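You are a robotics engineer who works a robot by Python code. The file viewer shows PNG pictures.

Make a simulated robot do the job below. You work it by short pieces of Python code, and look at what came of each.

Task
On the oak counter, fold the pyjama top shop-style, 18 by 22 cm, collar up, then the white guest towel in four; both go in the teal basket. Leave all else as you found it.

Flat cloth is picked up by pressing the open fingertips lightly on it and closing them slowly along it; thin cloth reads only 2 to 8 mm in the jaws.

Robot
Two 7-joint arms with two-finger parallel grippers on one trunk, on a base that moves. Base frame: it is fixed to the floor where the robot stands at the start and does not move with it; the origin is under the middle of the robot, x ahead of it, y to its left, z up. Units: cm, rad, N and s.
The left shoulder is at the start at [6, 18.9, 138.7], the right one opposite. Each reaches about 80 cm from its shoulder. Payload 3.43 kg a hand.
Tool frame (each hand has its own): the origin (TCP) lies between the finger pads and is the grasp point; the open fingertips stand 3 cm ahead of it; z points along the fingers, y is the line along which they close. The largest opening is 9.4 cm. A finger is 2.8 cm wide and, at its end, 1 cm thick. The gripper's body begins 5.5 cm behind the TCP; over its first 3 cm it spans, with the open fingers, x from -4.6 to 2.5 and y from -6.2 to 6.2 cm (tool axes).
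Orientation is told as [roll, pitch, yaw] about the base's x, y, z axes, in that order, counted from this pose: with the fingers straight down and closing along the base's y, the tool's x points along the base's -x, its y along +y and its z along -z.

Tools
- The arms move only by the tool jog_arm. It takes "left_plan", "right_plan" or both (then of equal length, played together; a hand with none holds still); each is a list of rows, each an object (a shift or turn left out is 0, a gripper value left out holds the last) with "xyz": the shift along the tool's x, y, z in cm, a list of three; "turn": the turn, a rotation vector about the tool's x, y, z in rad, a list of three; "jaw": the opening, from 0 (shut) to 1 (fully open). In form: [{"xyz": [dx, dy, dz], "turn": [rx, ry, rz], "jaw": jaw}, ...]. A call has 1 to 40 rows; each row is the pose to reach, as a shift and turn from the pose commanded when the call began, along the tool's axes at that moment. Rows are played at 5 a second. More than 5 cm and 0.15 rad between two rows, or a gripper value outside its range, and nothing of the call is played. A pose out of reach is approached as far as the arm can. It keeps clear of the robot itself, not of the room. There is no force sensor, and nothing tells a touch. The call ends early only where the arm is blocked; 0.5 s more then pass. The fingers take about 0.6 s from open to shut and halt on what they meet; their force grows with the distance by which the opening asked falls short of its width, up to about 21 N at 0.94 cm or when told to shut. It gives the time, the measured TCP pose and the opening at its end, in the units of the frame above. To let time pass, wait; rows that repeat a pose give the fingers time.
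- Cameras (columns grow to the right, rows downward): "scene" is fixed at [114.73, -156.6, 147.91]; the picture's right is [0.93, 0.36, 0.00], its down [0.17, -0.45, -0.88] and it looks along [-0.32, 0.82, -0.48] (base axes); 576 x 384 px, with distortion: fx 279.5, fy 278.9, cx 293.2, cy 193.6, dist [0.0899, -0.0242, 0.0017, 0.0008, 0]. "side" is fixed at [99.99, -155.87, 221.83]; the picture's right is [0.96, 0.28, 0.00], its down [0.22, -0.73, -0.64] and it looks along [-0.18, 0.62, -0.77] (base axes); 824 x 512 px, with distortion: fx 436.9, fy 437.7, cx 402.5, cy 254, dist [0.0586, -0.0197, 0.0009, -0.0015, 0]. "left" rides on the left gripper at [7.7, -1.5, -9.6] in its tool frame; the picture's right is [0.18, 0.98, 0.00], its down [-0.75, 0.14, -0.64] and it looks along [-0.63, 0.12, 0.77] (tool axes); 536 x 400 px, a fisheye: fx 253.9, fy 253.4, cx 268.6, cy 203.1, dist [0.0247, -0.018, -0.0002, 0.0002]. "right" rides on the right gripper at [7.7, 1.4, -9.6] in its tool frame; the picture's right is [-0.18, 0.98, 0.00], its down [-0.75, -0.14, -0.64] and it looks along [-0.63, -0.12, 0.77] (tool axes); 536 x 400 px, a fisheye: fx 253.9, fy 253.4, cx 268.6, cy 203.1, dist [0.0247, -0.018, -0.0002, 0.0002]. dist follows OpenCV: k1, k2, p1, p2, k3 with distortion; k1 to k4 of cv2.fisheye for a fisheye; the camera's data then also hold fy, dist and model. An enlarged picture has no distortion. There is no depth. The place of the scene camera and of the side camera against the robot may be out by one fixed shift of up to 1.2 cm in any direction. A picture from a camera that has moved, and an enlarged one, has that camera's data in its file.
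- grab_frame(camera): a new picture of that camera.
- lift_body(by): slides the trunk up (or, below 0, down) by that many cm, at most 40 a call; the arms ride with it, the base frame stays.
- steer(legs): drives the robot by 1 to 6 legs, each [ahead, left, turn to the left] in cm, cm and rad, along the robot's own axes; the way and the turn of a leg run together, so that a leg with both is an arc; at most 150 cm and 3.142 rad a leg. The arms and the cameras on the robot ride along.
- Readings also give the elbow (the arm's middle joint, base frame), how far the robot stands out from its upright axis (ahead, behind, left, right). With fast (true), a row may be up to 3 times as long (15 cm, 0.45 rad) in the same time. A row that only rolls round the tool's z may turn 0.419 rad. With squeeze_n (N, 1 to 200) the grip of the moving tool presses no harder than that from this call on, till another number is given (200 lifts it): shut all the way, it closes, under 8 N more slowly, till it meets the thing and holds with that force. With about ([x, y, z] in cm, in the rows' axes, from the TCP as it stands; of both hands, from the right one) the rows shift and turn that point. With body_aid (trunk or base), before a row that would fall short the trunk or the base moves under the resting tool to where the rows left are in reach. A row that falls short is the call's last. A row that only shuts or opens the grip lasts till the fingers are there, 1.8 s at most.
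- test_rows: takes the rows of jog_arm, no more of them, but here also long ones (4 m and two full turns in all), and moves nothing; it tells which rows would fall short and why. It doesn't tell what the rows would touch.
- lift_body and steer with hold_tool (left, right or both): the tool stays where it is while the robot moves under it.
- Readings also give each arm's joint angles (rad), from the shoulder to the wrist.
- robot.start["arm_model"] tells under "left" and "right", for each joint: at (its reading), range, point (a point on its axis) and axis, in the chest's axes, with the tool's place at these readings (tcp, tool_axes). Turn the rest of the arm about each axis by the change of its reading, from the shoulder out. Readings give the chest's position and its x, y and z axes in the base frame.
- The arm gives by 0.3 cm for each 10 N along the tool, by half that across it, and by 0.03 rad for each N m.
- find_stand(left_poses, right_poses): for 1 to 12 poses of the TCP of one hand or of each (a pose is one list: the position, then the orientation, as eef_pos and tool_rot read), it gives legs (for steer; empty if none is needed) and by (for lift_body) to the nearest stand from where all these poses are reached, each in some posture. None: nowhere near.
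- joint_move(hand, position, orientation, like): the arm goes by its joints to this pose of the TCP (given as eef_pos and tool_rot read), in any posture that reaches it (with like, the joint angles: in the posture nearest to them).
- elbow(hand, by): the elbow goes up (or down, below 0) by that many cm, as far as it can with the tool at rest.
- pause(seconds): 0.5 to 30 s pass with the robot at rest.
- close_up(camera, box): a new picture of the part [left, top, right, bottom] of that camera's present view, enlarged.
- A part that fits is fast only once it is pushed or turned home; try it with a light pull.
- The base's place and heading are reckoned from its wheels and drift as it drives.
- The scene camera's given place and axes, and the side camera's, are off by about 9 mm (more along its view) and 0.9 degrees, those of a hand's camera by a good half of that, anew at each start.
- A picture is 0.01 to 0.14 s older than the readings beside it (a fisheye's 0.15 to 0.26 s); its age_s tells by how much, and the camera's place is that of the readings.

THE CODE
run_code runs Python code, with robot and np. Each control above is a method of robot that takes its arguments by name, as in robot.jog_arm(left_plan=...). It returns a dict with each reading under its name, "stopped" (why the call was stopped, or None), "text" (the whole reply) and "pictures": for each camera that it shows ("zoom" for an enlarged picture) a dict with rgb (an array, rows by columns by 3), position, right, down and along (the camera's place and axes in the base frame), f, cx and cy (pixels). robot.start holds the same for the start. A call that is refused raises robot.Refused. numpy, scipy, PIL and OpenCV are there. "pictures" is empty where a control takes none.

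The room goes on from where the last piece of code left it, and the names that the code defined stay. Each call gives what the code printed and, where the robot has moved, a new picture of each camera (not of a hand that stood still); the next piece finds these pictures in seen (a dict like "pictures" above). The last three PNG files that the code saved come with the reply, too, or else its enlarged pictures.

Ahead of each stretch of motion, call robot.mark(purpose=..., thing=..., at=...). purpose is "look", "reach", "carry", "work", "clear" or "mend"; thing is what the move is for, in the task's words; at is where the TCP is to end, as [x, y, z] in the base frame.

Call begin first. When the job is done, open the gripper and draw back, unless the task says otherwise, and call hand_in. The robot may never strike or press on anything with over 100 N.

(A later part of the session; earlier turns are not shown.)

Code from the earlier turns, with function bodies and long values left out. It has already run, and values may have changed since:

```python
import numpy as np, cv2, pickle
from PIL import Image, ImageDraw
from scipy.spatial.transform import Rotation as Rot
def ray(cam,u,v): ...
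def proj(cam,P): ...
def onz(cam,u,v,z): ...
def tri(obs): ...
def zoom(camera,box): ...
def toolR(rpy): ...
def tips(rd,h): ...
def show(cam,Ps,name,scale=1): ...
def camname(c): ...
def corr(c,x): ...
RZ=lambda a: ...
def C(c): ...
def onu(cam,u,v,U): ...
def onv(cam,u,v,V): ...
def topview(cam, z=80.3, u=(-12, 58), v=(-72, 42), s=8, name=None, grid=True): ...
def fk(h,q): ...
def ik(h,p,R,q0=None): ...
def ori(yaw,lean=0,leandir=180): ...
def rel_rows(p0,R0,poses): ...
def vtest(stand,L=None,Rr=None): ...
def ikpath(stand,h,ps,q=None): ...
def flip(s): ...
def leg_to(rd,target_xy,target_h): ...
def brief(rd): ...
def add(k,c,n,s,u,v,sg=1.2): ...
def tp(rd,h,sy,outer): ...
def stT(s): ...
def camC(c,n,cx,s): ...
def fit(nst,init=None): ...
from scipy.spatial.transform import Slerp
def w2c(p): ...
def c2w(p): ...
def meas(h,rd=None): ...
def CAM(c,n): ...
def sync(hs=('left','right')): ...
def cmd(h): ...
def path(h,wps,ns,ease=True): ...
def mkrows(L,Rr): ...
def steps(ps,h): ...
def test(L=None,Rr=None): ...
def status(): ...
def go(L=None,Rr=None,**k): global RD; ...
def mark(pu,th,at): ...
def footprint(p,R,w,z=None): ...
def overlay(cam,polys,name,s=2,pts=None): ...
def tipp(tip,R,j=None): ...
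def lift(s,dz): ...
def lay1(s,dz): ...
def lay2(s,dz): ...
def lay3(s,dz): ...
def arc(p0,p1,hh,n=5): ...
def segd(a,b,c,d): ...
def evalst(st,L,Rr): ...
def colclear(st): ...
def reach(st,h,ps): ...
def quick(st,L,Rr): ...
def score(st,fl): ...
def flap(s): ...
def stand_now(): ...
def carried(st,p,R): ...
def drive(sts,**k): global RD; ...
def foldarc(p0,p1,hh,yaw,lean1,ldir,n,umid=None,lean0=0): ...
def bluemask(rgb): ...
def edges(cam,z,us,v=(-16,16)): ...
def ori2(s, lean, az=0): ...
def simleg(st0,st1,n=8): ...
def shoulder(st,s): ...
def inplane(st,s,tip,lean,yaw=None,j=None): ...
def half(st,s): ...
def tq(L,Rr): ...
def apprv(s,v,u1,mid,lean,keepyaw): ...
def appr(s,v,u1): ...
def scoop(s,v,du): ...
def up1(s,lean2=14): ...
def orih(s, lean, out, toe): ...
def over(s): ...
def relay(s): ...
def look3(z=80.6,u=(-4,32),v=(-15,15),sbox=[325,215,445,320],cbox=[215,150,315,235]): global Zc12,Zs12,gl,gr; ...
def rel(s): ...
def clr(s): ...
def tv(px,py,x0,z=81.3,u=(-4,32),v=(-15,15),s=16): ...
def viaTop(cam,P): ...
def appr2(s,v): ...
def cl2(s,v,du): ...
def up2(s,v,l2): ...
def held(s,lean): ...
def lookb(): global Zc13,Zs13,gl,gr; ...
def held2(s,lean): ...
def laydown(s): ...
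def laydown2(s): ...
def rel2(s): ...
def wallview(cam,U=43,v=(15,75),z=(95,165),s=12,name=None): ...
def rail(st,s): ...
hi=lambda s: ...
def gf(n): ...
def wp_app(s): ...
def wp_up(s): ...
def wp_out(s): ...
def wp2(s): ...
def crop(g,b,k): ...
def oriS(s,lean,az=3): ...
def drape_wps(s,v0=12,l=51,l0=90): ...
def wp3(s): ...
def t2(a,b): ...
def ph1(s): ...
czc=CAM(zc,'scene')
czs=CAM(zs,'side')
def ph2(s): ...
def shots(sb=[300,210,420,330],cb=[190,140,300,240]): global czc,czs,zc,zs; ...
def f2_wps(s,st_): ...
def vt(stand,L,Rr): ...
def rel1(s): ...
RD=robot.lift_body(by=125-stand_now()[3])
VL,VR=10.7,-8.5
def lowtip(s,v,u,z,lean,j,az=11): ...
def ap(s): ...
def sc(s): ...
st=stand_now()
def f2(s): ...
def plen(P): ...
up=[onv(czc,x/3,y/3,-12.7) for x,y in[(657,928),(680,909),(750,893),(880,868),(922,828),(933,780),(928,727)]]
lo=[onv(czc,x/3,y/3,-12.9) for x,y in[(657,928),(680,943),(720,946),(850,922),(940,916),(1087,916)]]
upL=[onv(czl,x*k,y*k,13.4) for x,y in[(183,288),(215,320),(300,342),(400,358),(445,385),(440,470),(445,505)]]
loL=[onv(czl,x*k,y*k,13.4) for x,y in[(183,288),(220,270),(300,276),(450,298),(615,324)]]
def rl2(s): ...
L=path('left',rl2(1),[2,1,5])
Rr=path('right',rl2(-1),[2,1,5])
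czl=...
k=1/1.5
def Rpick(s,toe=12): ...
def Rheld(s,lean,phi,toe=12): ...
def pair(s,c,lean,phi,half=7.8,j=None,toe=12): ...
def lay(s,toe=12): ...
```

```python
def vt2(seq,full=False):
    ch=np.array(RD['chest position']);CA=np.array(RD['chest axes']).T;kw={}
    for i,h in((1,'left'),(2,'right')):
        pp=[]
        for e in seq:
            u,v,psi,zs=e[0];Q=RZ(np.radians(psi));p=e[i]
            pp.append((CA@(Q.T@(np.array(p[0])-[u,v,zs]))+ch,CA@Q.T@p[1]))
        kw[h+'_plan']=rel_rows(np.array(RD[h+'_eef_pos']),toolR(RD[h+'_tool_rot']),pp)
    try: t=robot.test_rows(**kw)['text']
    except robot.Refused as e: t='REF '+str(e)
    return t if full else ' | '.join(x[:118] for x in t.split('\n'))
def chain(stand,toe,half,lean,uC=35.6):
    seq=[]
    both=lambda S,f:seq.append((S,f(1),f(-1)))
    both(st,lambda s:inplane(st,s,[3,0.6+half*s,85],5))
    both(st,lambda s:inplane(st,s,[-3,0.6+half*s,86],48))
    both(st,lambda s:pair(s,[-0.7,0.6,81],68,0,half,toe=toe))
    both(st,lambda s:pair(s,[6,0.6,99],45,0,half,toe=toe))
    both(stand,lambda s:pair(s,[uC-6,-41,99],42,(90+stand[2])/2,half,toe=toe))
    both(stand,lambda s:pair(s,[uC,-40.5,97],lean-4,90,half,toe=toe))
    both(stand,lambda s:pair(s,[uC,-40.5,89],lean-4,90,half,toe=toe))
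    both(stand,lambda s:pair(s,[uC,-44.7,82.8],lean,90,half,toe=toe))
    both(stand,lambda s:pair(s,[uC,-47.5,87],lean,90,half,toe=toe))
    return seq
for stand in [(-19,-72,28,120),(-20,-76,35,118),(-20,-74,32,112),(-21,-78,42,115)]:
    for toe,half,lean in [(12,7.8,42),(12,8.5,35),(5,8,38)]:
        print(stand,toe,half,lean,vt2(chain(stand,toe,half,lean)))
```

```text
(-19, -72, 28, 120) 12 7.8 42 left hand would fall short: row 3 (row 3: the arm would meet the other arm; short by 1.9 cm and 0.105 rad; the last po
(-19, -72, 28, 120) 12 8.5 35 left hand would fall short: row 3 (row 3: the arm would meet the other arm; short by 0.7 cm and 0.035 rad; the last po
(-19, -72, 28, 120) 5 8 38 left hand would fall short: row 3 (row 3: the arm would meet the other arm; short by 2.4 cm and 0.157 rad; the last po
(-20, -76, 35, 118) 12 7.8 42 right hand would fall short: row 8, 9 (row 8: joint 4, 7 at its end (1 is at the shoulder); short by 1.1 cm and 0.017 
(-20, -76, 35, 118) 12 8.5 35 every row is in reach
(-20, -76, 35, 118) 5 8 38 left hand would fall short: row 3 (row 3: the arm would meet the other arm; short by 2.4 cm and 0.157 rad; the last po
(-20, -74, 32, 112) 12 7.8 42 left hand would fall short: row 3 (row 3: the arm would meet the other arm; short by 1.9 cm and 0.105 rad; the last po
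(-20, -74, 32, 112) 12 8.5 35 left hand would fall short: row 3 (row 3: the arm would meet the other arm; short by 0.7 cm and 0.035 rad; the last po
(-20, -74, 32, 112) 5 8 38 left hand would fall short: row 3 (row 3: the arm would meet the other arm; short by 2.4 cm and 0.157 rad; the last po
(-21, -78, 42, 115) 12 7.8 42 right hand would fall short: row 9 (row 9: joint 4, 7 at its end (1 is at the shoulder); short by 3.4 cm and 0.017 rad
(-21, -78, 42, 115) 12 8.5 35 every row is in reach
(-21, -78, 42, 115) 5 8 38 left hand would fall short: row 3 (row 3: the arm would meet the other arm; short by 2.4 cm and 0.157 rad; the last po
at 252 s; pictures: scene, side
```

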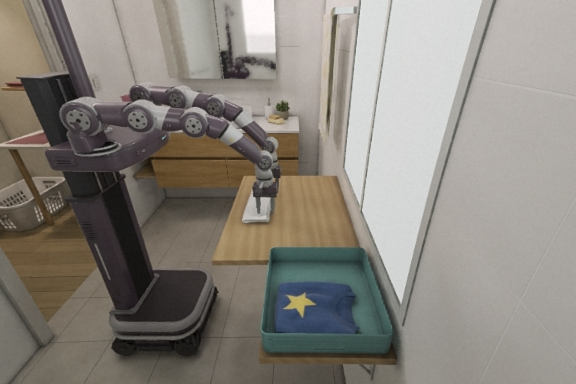

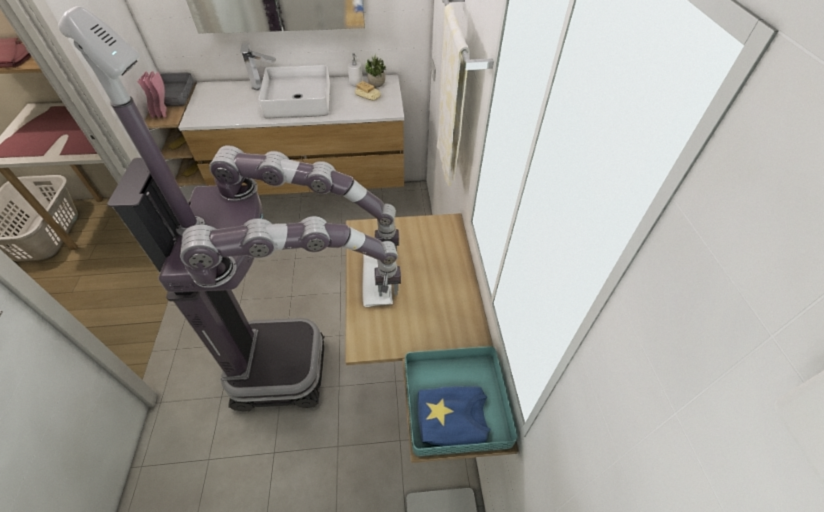

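```python
TOE={1:20,-1:-8}
def Rheld(s,lean,phi):
    return RZ(np.radians(phi))@Rot.from_rotvec([0,np.radians(68-lean),0]).as_matrix()@ori2(s,68,TOE[s])
def pair(s,c,lean,phi,half=8.2,j=None):
    return tipp(np.array(c,float)+RZ(np.radians(phi))@[0,half*s,0],Rheld(s,lean,phi),j)
def chain(stand,half,lean,uC=35.3):
    seq=[]
    both=lambda S,f:seq.append((S,f(1),f(-1)))
    both(st,lambda s:inplane(st,s,[3,0.6+half*s,85],5))
    both(st,lambda s:inplane(st,s,[-3,0.6+half*s,86],48))
    both(st,lambda s:pair(s,[-0.7,0.6,81],68,0,half))
    both(st,lambda s:pair(s,[8,0.6,99],55,15,half))
    both(stand,lambda s:pair(s,[uC-6,-41,99],55,stand[2]+35,half))
    both(stand,lambda s:pair(s,[uC,-40.5,97],lean+8,90,half))
    both(stand,lambda s:pair(s,[uC,-40.5,89],lean,90,half))
    both(stand,lambda s:pair(s,[uC,-44.7,82.8],lean,90,half))
    both(stand,lambda s:pair(s,[uC,-47.5,87],lean,90,half))
    return seq
def dense(seq,i,n=4):
    out=[]
    for a,b in zip(seq,seq[1:]):
        def rf(e):
            u,v,psi,zs=e[0];Q=RZ(np.radians(psi));return Q.T@(np.array(e[i][0])-[u,v,zs]),Q.T@e[i][1]
        (p0,R0),(p1,R1)=rf(a),rf(b);sl=Slerp([0,1],Rot.from_matrix([R0,R1]))
        for t in np.arange(1,n+1)/n: out.append((p0+(p1-p0)*t,sl(t).as_matrix()))
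    return out
for stand in [(-19,-72,30,118),(-20,-76,35,118),(-18,-68,25,118),(-20,-76,35,124.8),(-18,-68,25,124.8)]:
    seq=chain(stand,8.2,38)
    print(stand,vt2(seq))
    for h,i in(('left',1),('right',2)):
        res=ikpath((0,0,0,0),h,dense(seq[1:],i),np.array([-0.2,1.0,0.6,1.9,0,-1.2,-1.57]))
        print('  ',h,round(max(o[1] for o in res),2),*[np.round(o[0][3:],1) for o in res[3::4]])
```

```text
(-19, -72, 30, 118) every row is in reach
   left 0.0 [ 1.5 -0.1 -1.7 -1.6] [ 2.1  0.2 -1.2 -1.4] [ 2.1  0.8 -0.9 -1.6] [ 1.7  1.7 -0.8 -2.1] [ 1.6  1.6 -0.6 -2. ] [ 1.5  1.6 -0.6 -1.9] [ 1.6  1.7 -0.7 -1.9]
   right 0.0 [ 1.5  0.8 -1.5 -1.2] [ 2.   0.2 -1.  -1.6] [ 1.8 -0.4 -0.6 -1.4] [ 1.2 -1.9 -0.6 -0.3] [ 1.1 -2.2 -0.5 -0.1] [ 1.1 -2.  -0.5 -0.4] [ 1.2 -1.9 -0.5 -0.5]
(-20, -76, 35, 118) every row is in reach
   left 0.0 [ 1.5 -0.1 -1.7 -1.6] [ 2.1  0.2 -1.2 -1.4] [ 2.   0.8 -0.8 -1.7] [ 1.6  1.7 -0.7 -2.2] [ 1.5  1.7 -0.6 -2.1] [ 1.4  1.6 -0.6 -2. ] [ 1.5  1.7 -0.6 -2.1]
   right 0.0 [ 1.5  0.8 -1.5 -1.2] [ 2.   0.2 -1.  -1.6] [ 1.7 -0.6 -0.5 -1.3] [ 1.1 -2.  -0.6 -0.2] [ 0.9 -2.3 -0.6  0.1] [ 1.  -2.1 -0.5 -0.2] [ 1.2 -2.  -0.5 -0.4]
(-18, -68, 25, 118) every row is in reach
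   left 0.0 [ 1.5 -0.1 -1.7 -1.6] [ 2.1  0.2 -1.2 -1.4] [ 2.2  0.7 -0.9 -1.5] [ 1.8  1.7 -0.8 -2. ] [ 1.7  1.6 -0.7 -1.8] [ 1.6  1.6 -0.7 -1.7] [ 1.6  1.8 -0.7 -1.8]
   right 0.0 [ 1.5  0.8 -1.5 -1.2] [ 2.   0.2 -1.  -1.6] [ 1.9 -0.3 -0.7 -1.5] [ 1.3 -1.9 -0.6 -0.4] [ 1.1 -2.1 -0.5 -0.2] [ 1.1 -1.9 -0.5 -0.5] [ 1.3 -1.9 -0.5 -0.6]
(-20, -76, 35, 124.8) every row is in reach
   left 0.0 [ 1.5 -0.1 -1.7 -1.6] [ 2.1  0.2 -1.2 -1.4] [ 1.8  0.8 -0.9 -1.6] [ 1.5  1.6 -0.7 -2.1] [ 1.4  1.6 -0.6 -2. ] [ 1.2  1.6 -0.6 -2. ] [ 1.3  1.7 -0.6 -2. ]
   right 0.0 [ 1.5  0.8 -1.5 -1.2] [ 2.   0.2 -1.  -1.6] [ 1.6 -0.5 -0.6 -1.4] [ 1.  -1.9 -0.6 -0.3] [ 0.7 -2.3 -0.6  0.1] [ 0.7 -2.1 -0.6 -0.1] [ 1.  -1.9 -0.5 -0.4]
(-18, -68, 25, 124.8) every row is in reach
   left 0.0 [ 1.5 -0.1 -1.7 -1.6] [ 2.1  0.2 -1.2 -1.4] [ 2.1  0.6 -1.1 -1.4] [ 1.7  1.6 -0.8 -1.9] [ 1.6  1.5 -0.7 -1.7] [ 1.4  1.6 -0.7 -1.7] [ 1.5  1.7 -0.7 -1.8]
   right 0.0 [ 1.5  0.8 -1.5 -1.2] [ 2.   0.2 -1.  -1.6] [ 1.8 -0.3 -0.8 -1.5] [ 1.2 -1.8 -0.6 -0.5] [ 1.  -2.  -0.5 -0.3] [ 0.9 -1.9 -0.5 -0.5] [ 1.1 -1.8 -0.5 -0.6]
at 252 s; pictures: scene, side
```

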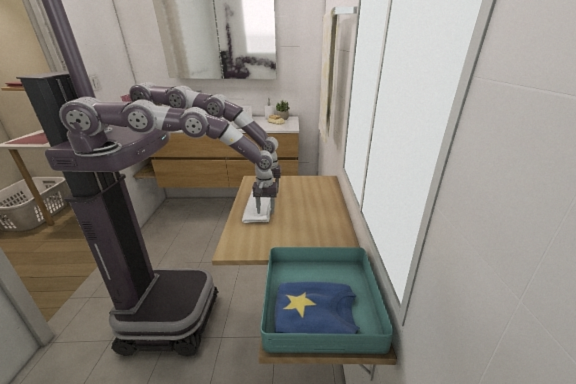

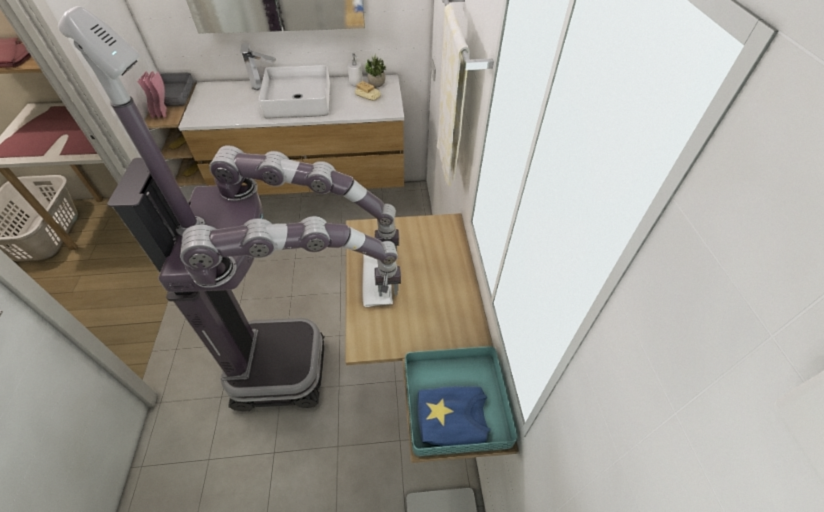

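```python
GV={1:9.3,-1:-6.3}
def pr(s):
    v0=VL if s>0 else VR;v=GV[s];z=82.05 if s>0 else 81.85
    return [inplane(st,s,[16.0,(2*v0+v)/3,84.4],0,-94*s,0.42),inplane(st,s,[14.0,v,83.9],0,-99*s,0.28),inplane(st,s,[13.7,v,z],0,-100*s,0.28)]
L=path('left',pr(1),[2,3,4]);Rr=path('right',pr(-1),[2,3,4])
mark('reach','white guest towel',[13.7,1.5,85])
if test(L,Rr):
    go(L,Rr)
    shots([330,230,420,320],[215,165,295,235])
```

```text
left 9 rows, max step (0.9, 0.029)
right 9 rows, max step (1.06, 0.029)
every row is in reach
t 253.7 stopped None chest z 124.78
  left [13.77  9.15 85.15] err [ 0.07 -0.15  0.1 ] rot err [0.001, -0.003, -0.003] w 2.66 q [-0.18  1.42  0.04  1.04 -0.01  0.64 -1.54]
  right [13.58 -6.3  84.91] err [-0.12  0.    0.06] rot err [0.001, 0.003, 0.002] w 2.62 q [-0.25  1.48  0.    0.97  0.    0.69 -1.52]
at 254 s; pictures: scene, right, left, side, zs.png, zc.png
```

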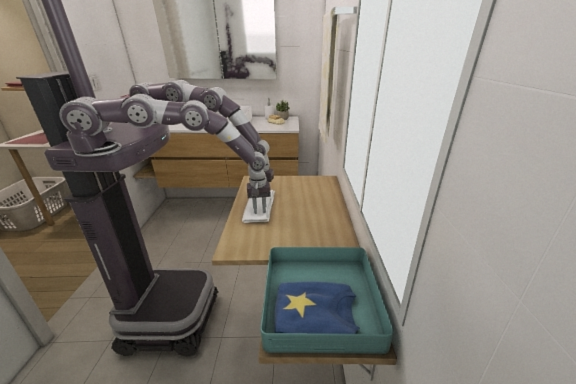

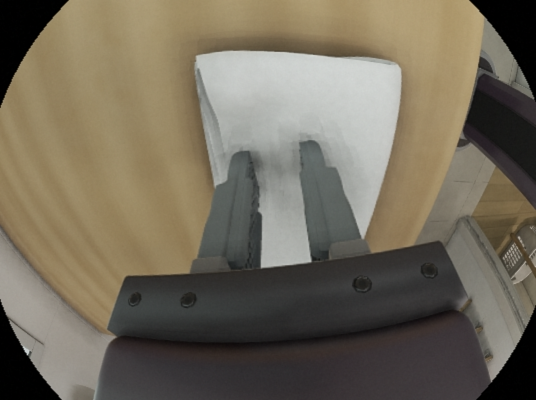

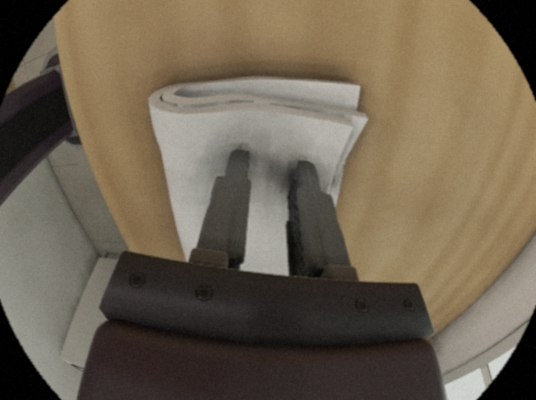

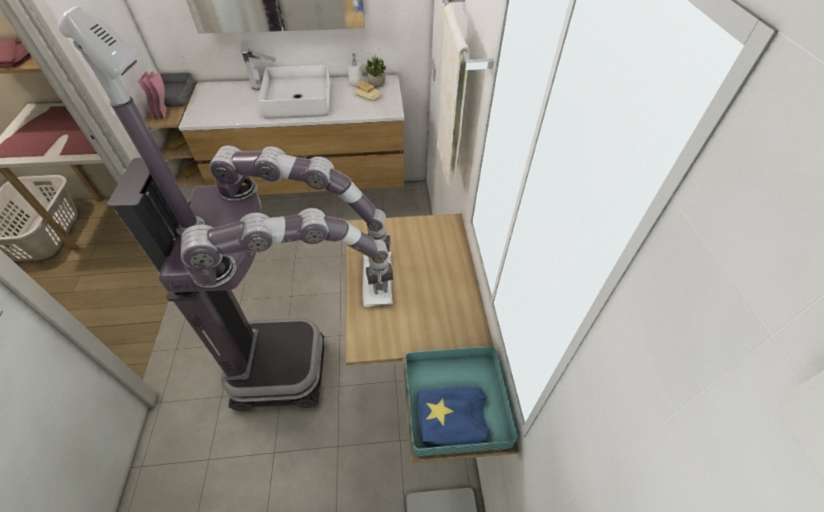

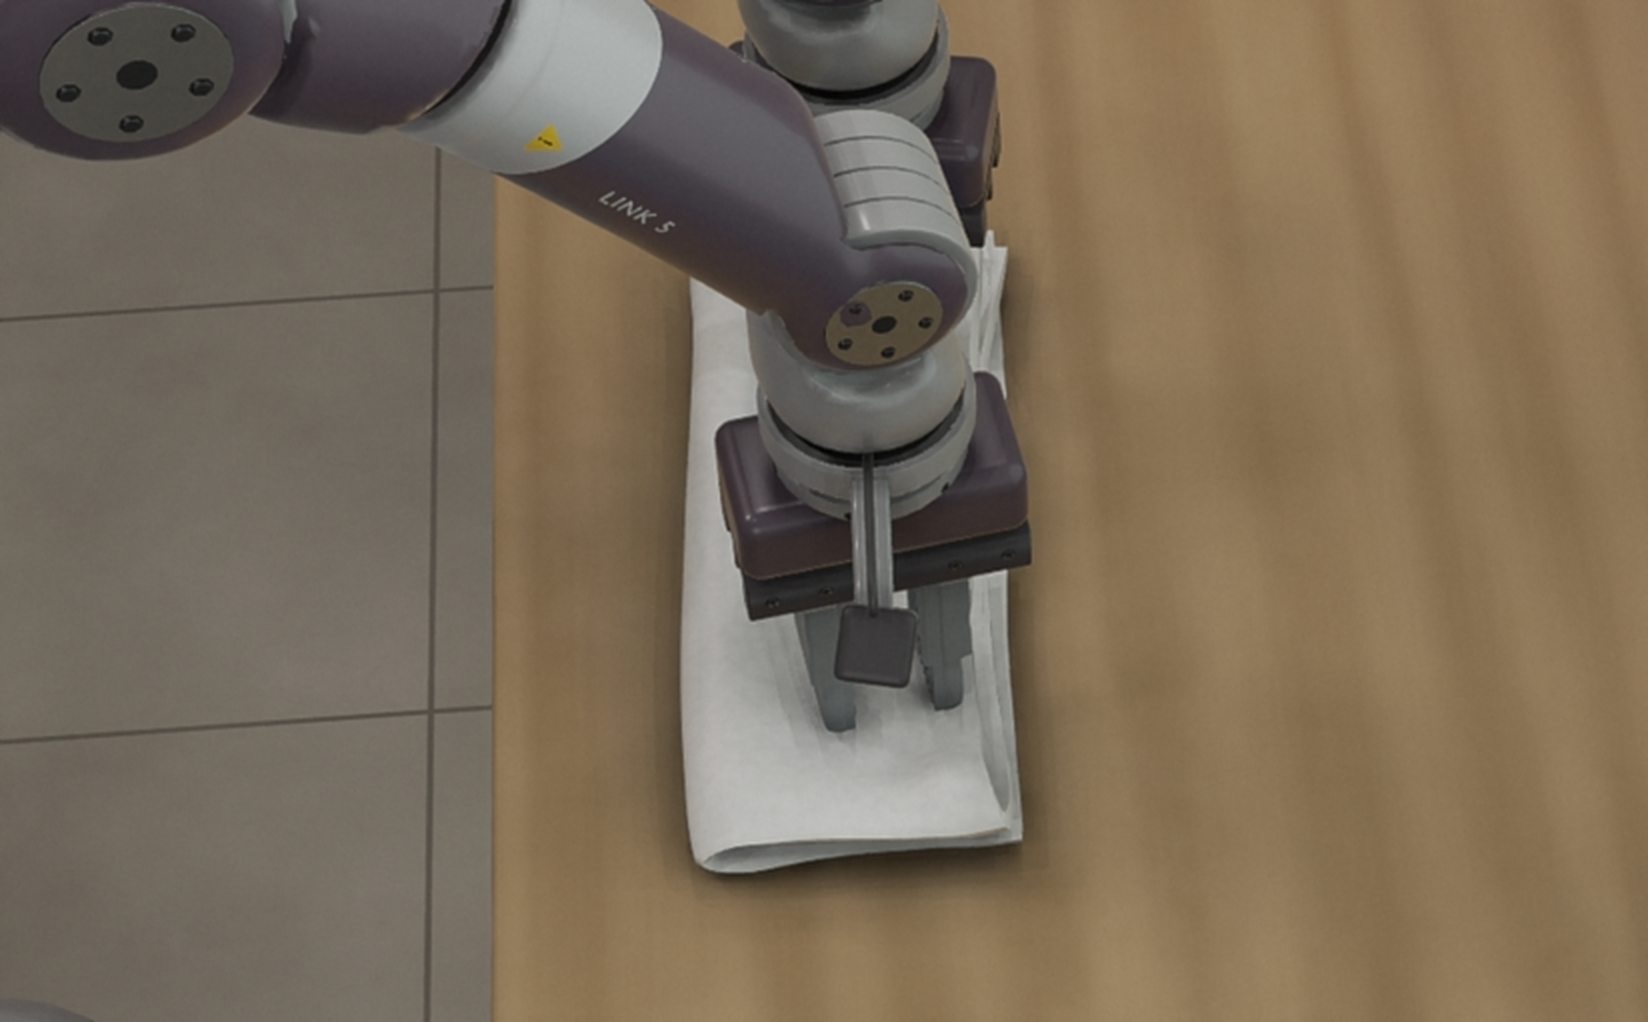

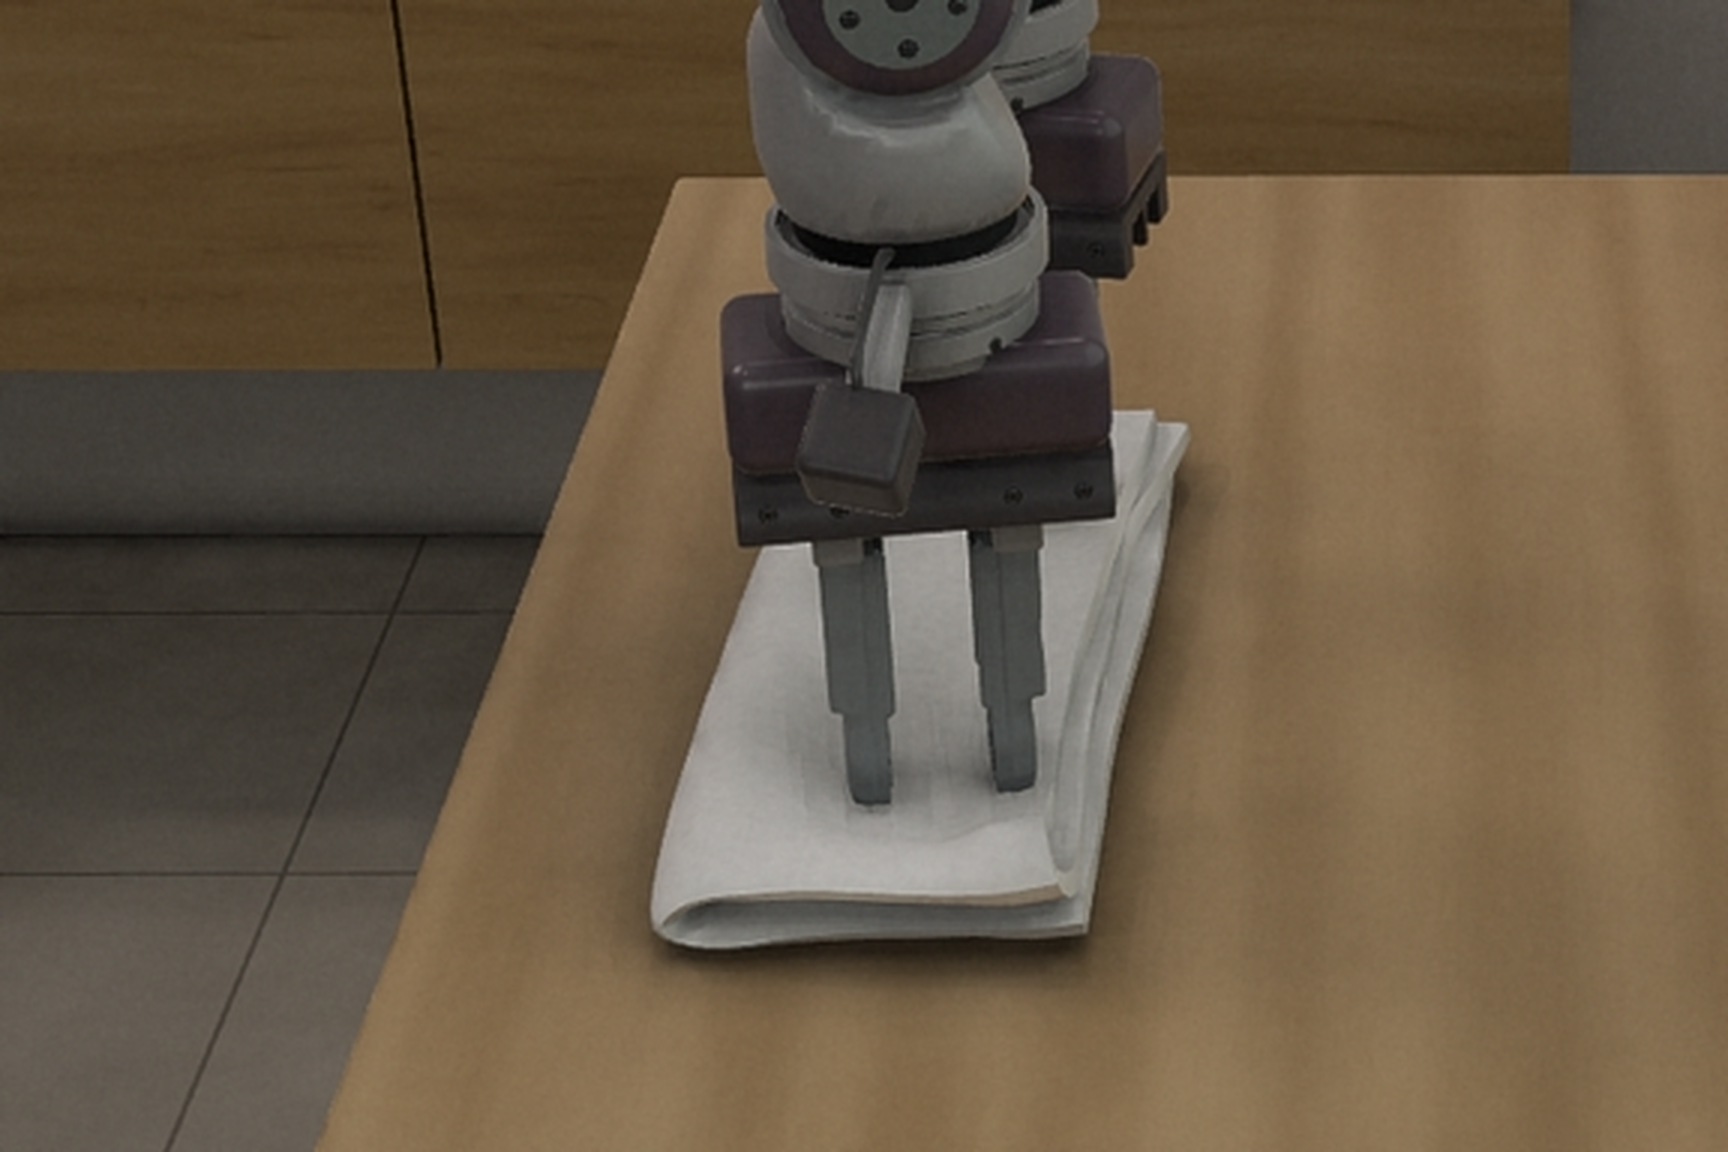

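```python
ZP={1:81.85,-1:81.62}
def sl1(s):
    v=GV[s]
    return [inplane(st,s,[13.65,v,ZP[s]],0,-100*s,0.28),inplane(st,s,[11.2,v,ZP[s]],0,-100*s,0.28)]
L=path('left',sl1(1),[2,4]);Rr=path('right',sl1(-1),[2,4])
mark('carry','white guest towel',[3.4,1.5,84.7])
if test(L,Rr):
    go(L,Rr)
    shots([330,230,420,320],[215,165,295,235])
```

```text
left 6 rows, max step (0.81, 0.0)
right 6 rows, max step (0.81, 0.0)
every row is in reach
t 255.2 stopped None chest z 124.77
  left [11.39  9.18 85.03] err [ 0.19 -0.12  0.18] rot err [-0.001, -0.007, -0.003] w 2.62 q [-0.19  1.33  0.1   1.17 -0.    0.53 -1.53]
  right [11.15 -6.29 84.72] err [-0.05  0.01  0.1 ] rot err [0.003, -0.004, 0.002] w 2.62 q [-0.26  1.38  0.07  1.11  0.    0.57 -1.51]
at 255 s; pictures: scene, right, left, side, zs.png, zc.png
```

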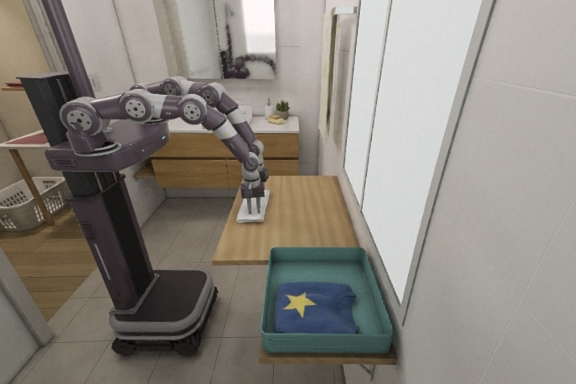

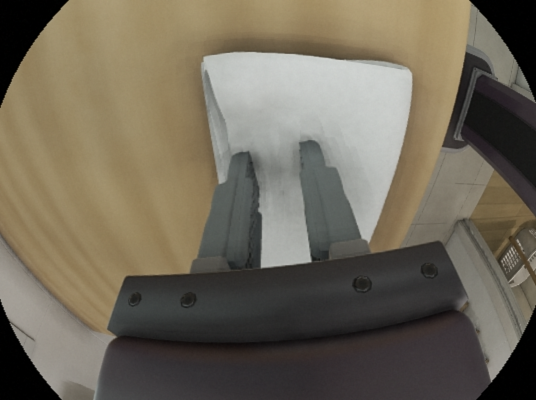

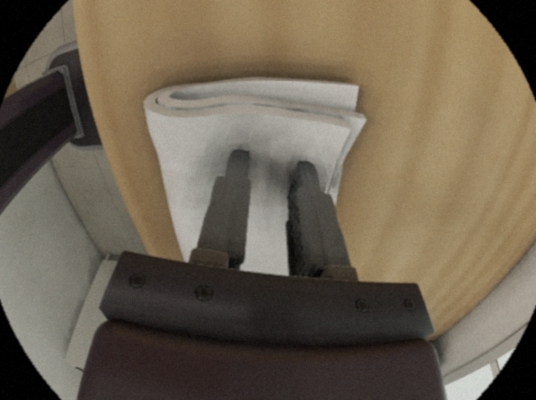

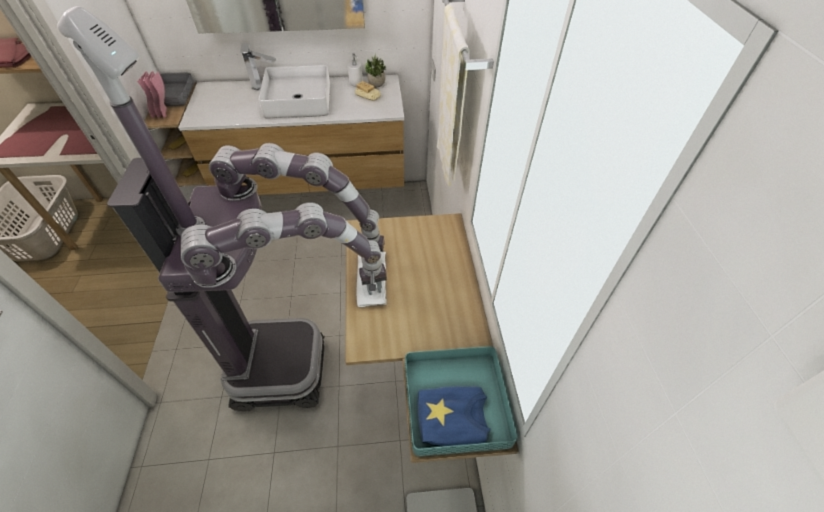

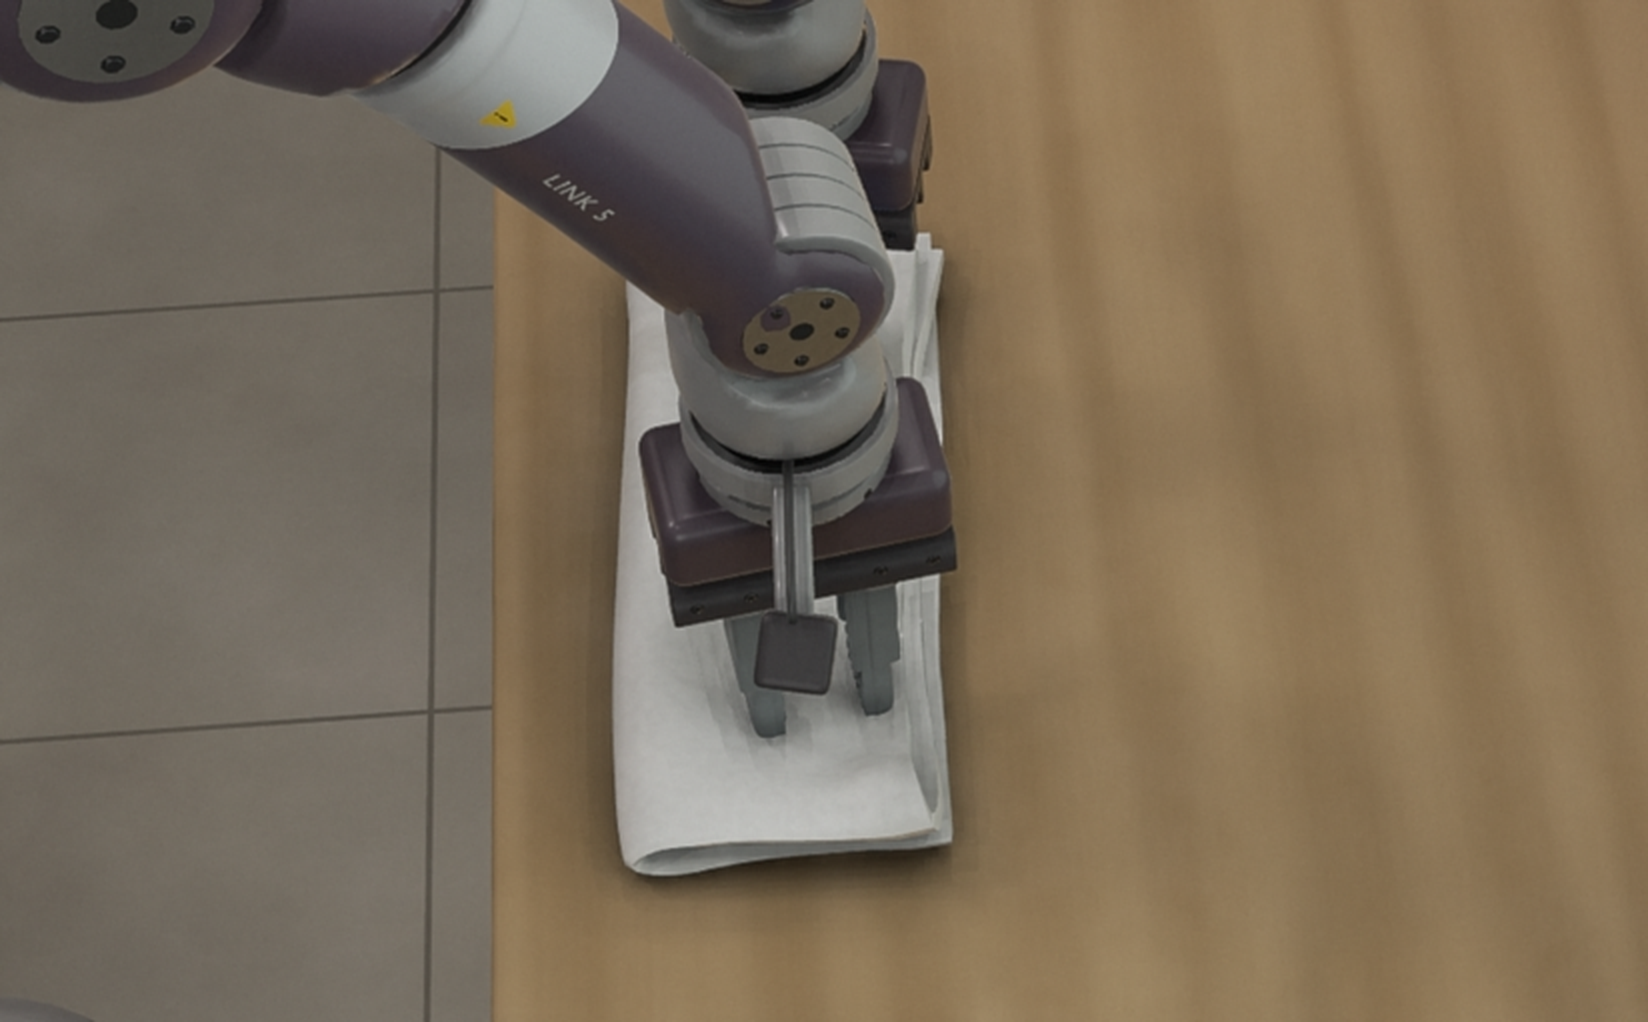

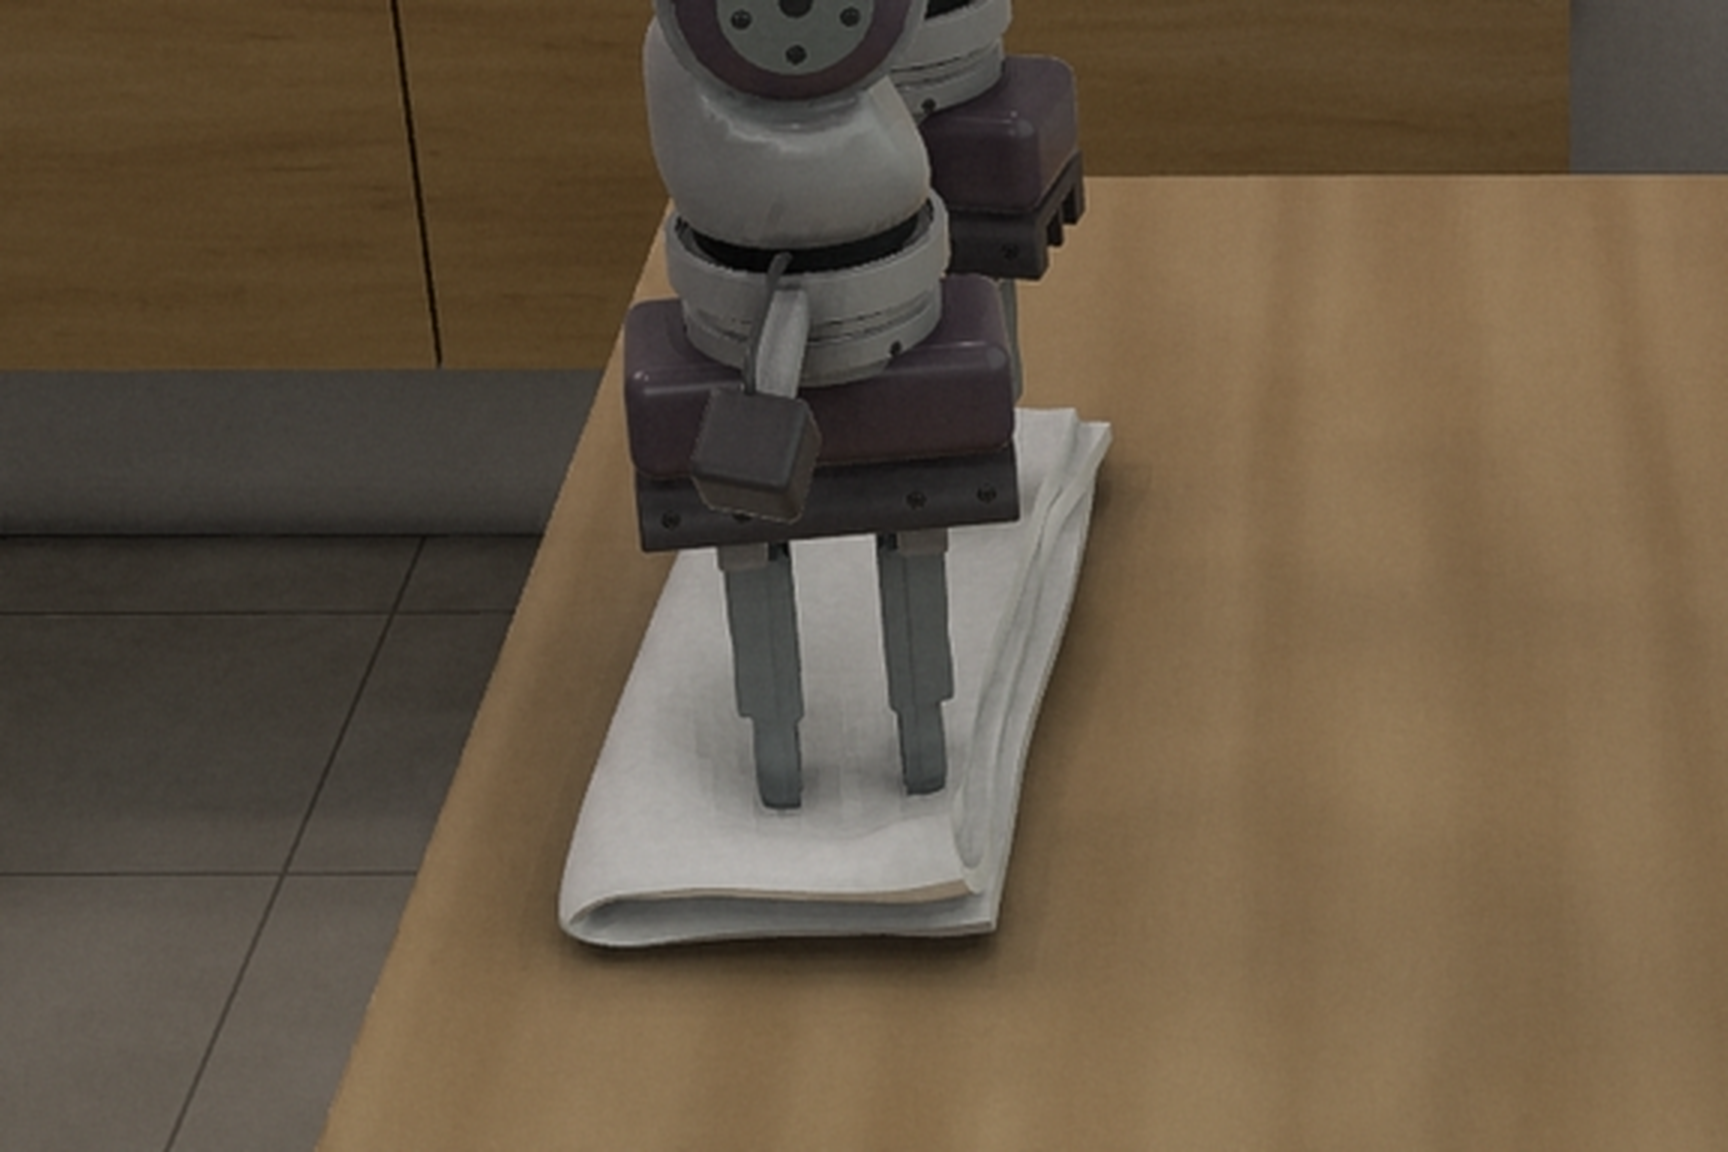

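```python
def sl2(s):
    v=GV[s]
    return [inplane(st,s,[3.2 if s>0 else 3.6,v,ZP[s]],0,None,0.28)]
L=path('left',sl2(1),[9]);Rr=path('right',sl2(-1),[9])
if test(L,Rr):
    go(L,Rr)
    shots([310,230,400,320],[200,165,280,235])
```

```text
left 9 rows, max step (1.17, 0.009)
right 9 rows, max step (1.12, 0.013)
every row is in reach
t 257.4 stopped None chest z 124.77
  left [ 3.33  9.17 84.94] err [ 0.13 -0.13  0.09] rot err [0.001, -0.005, 0.003] w 2.62 q [-0.24  1.13  0.27  1.49 -0.01  0.24 -1.55]
  right [ 3.57 -6.31 84.78] err [-0.03 -0.01  0.16] rot err [0.007, -0.005, -0.004] w 2.62 q [-0.3   1.17  0.23  1.44  0.01  0.29 -1.59]
at 257 s; pictures: scene, right, left, side, zs.png, zc.png
```

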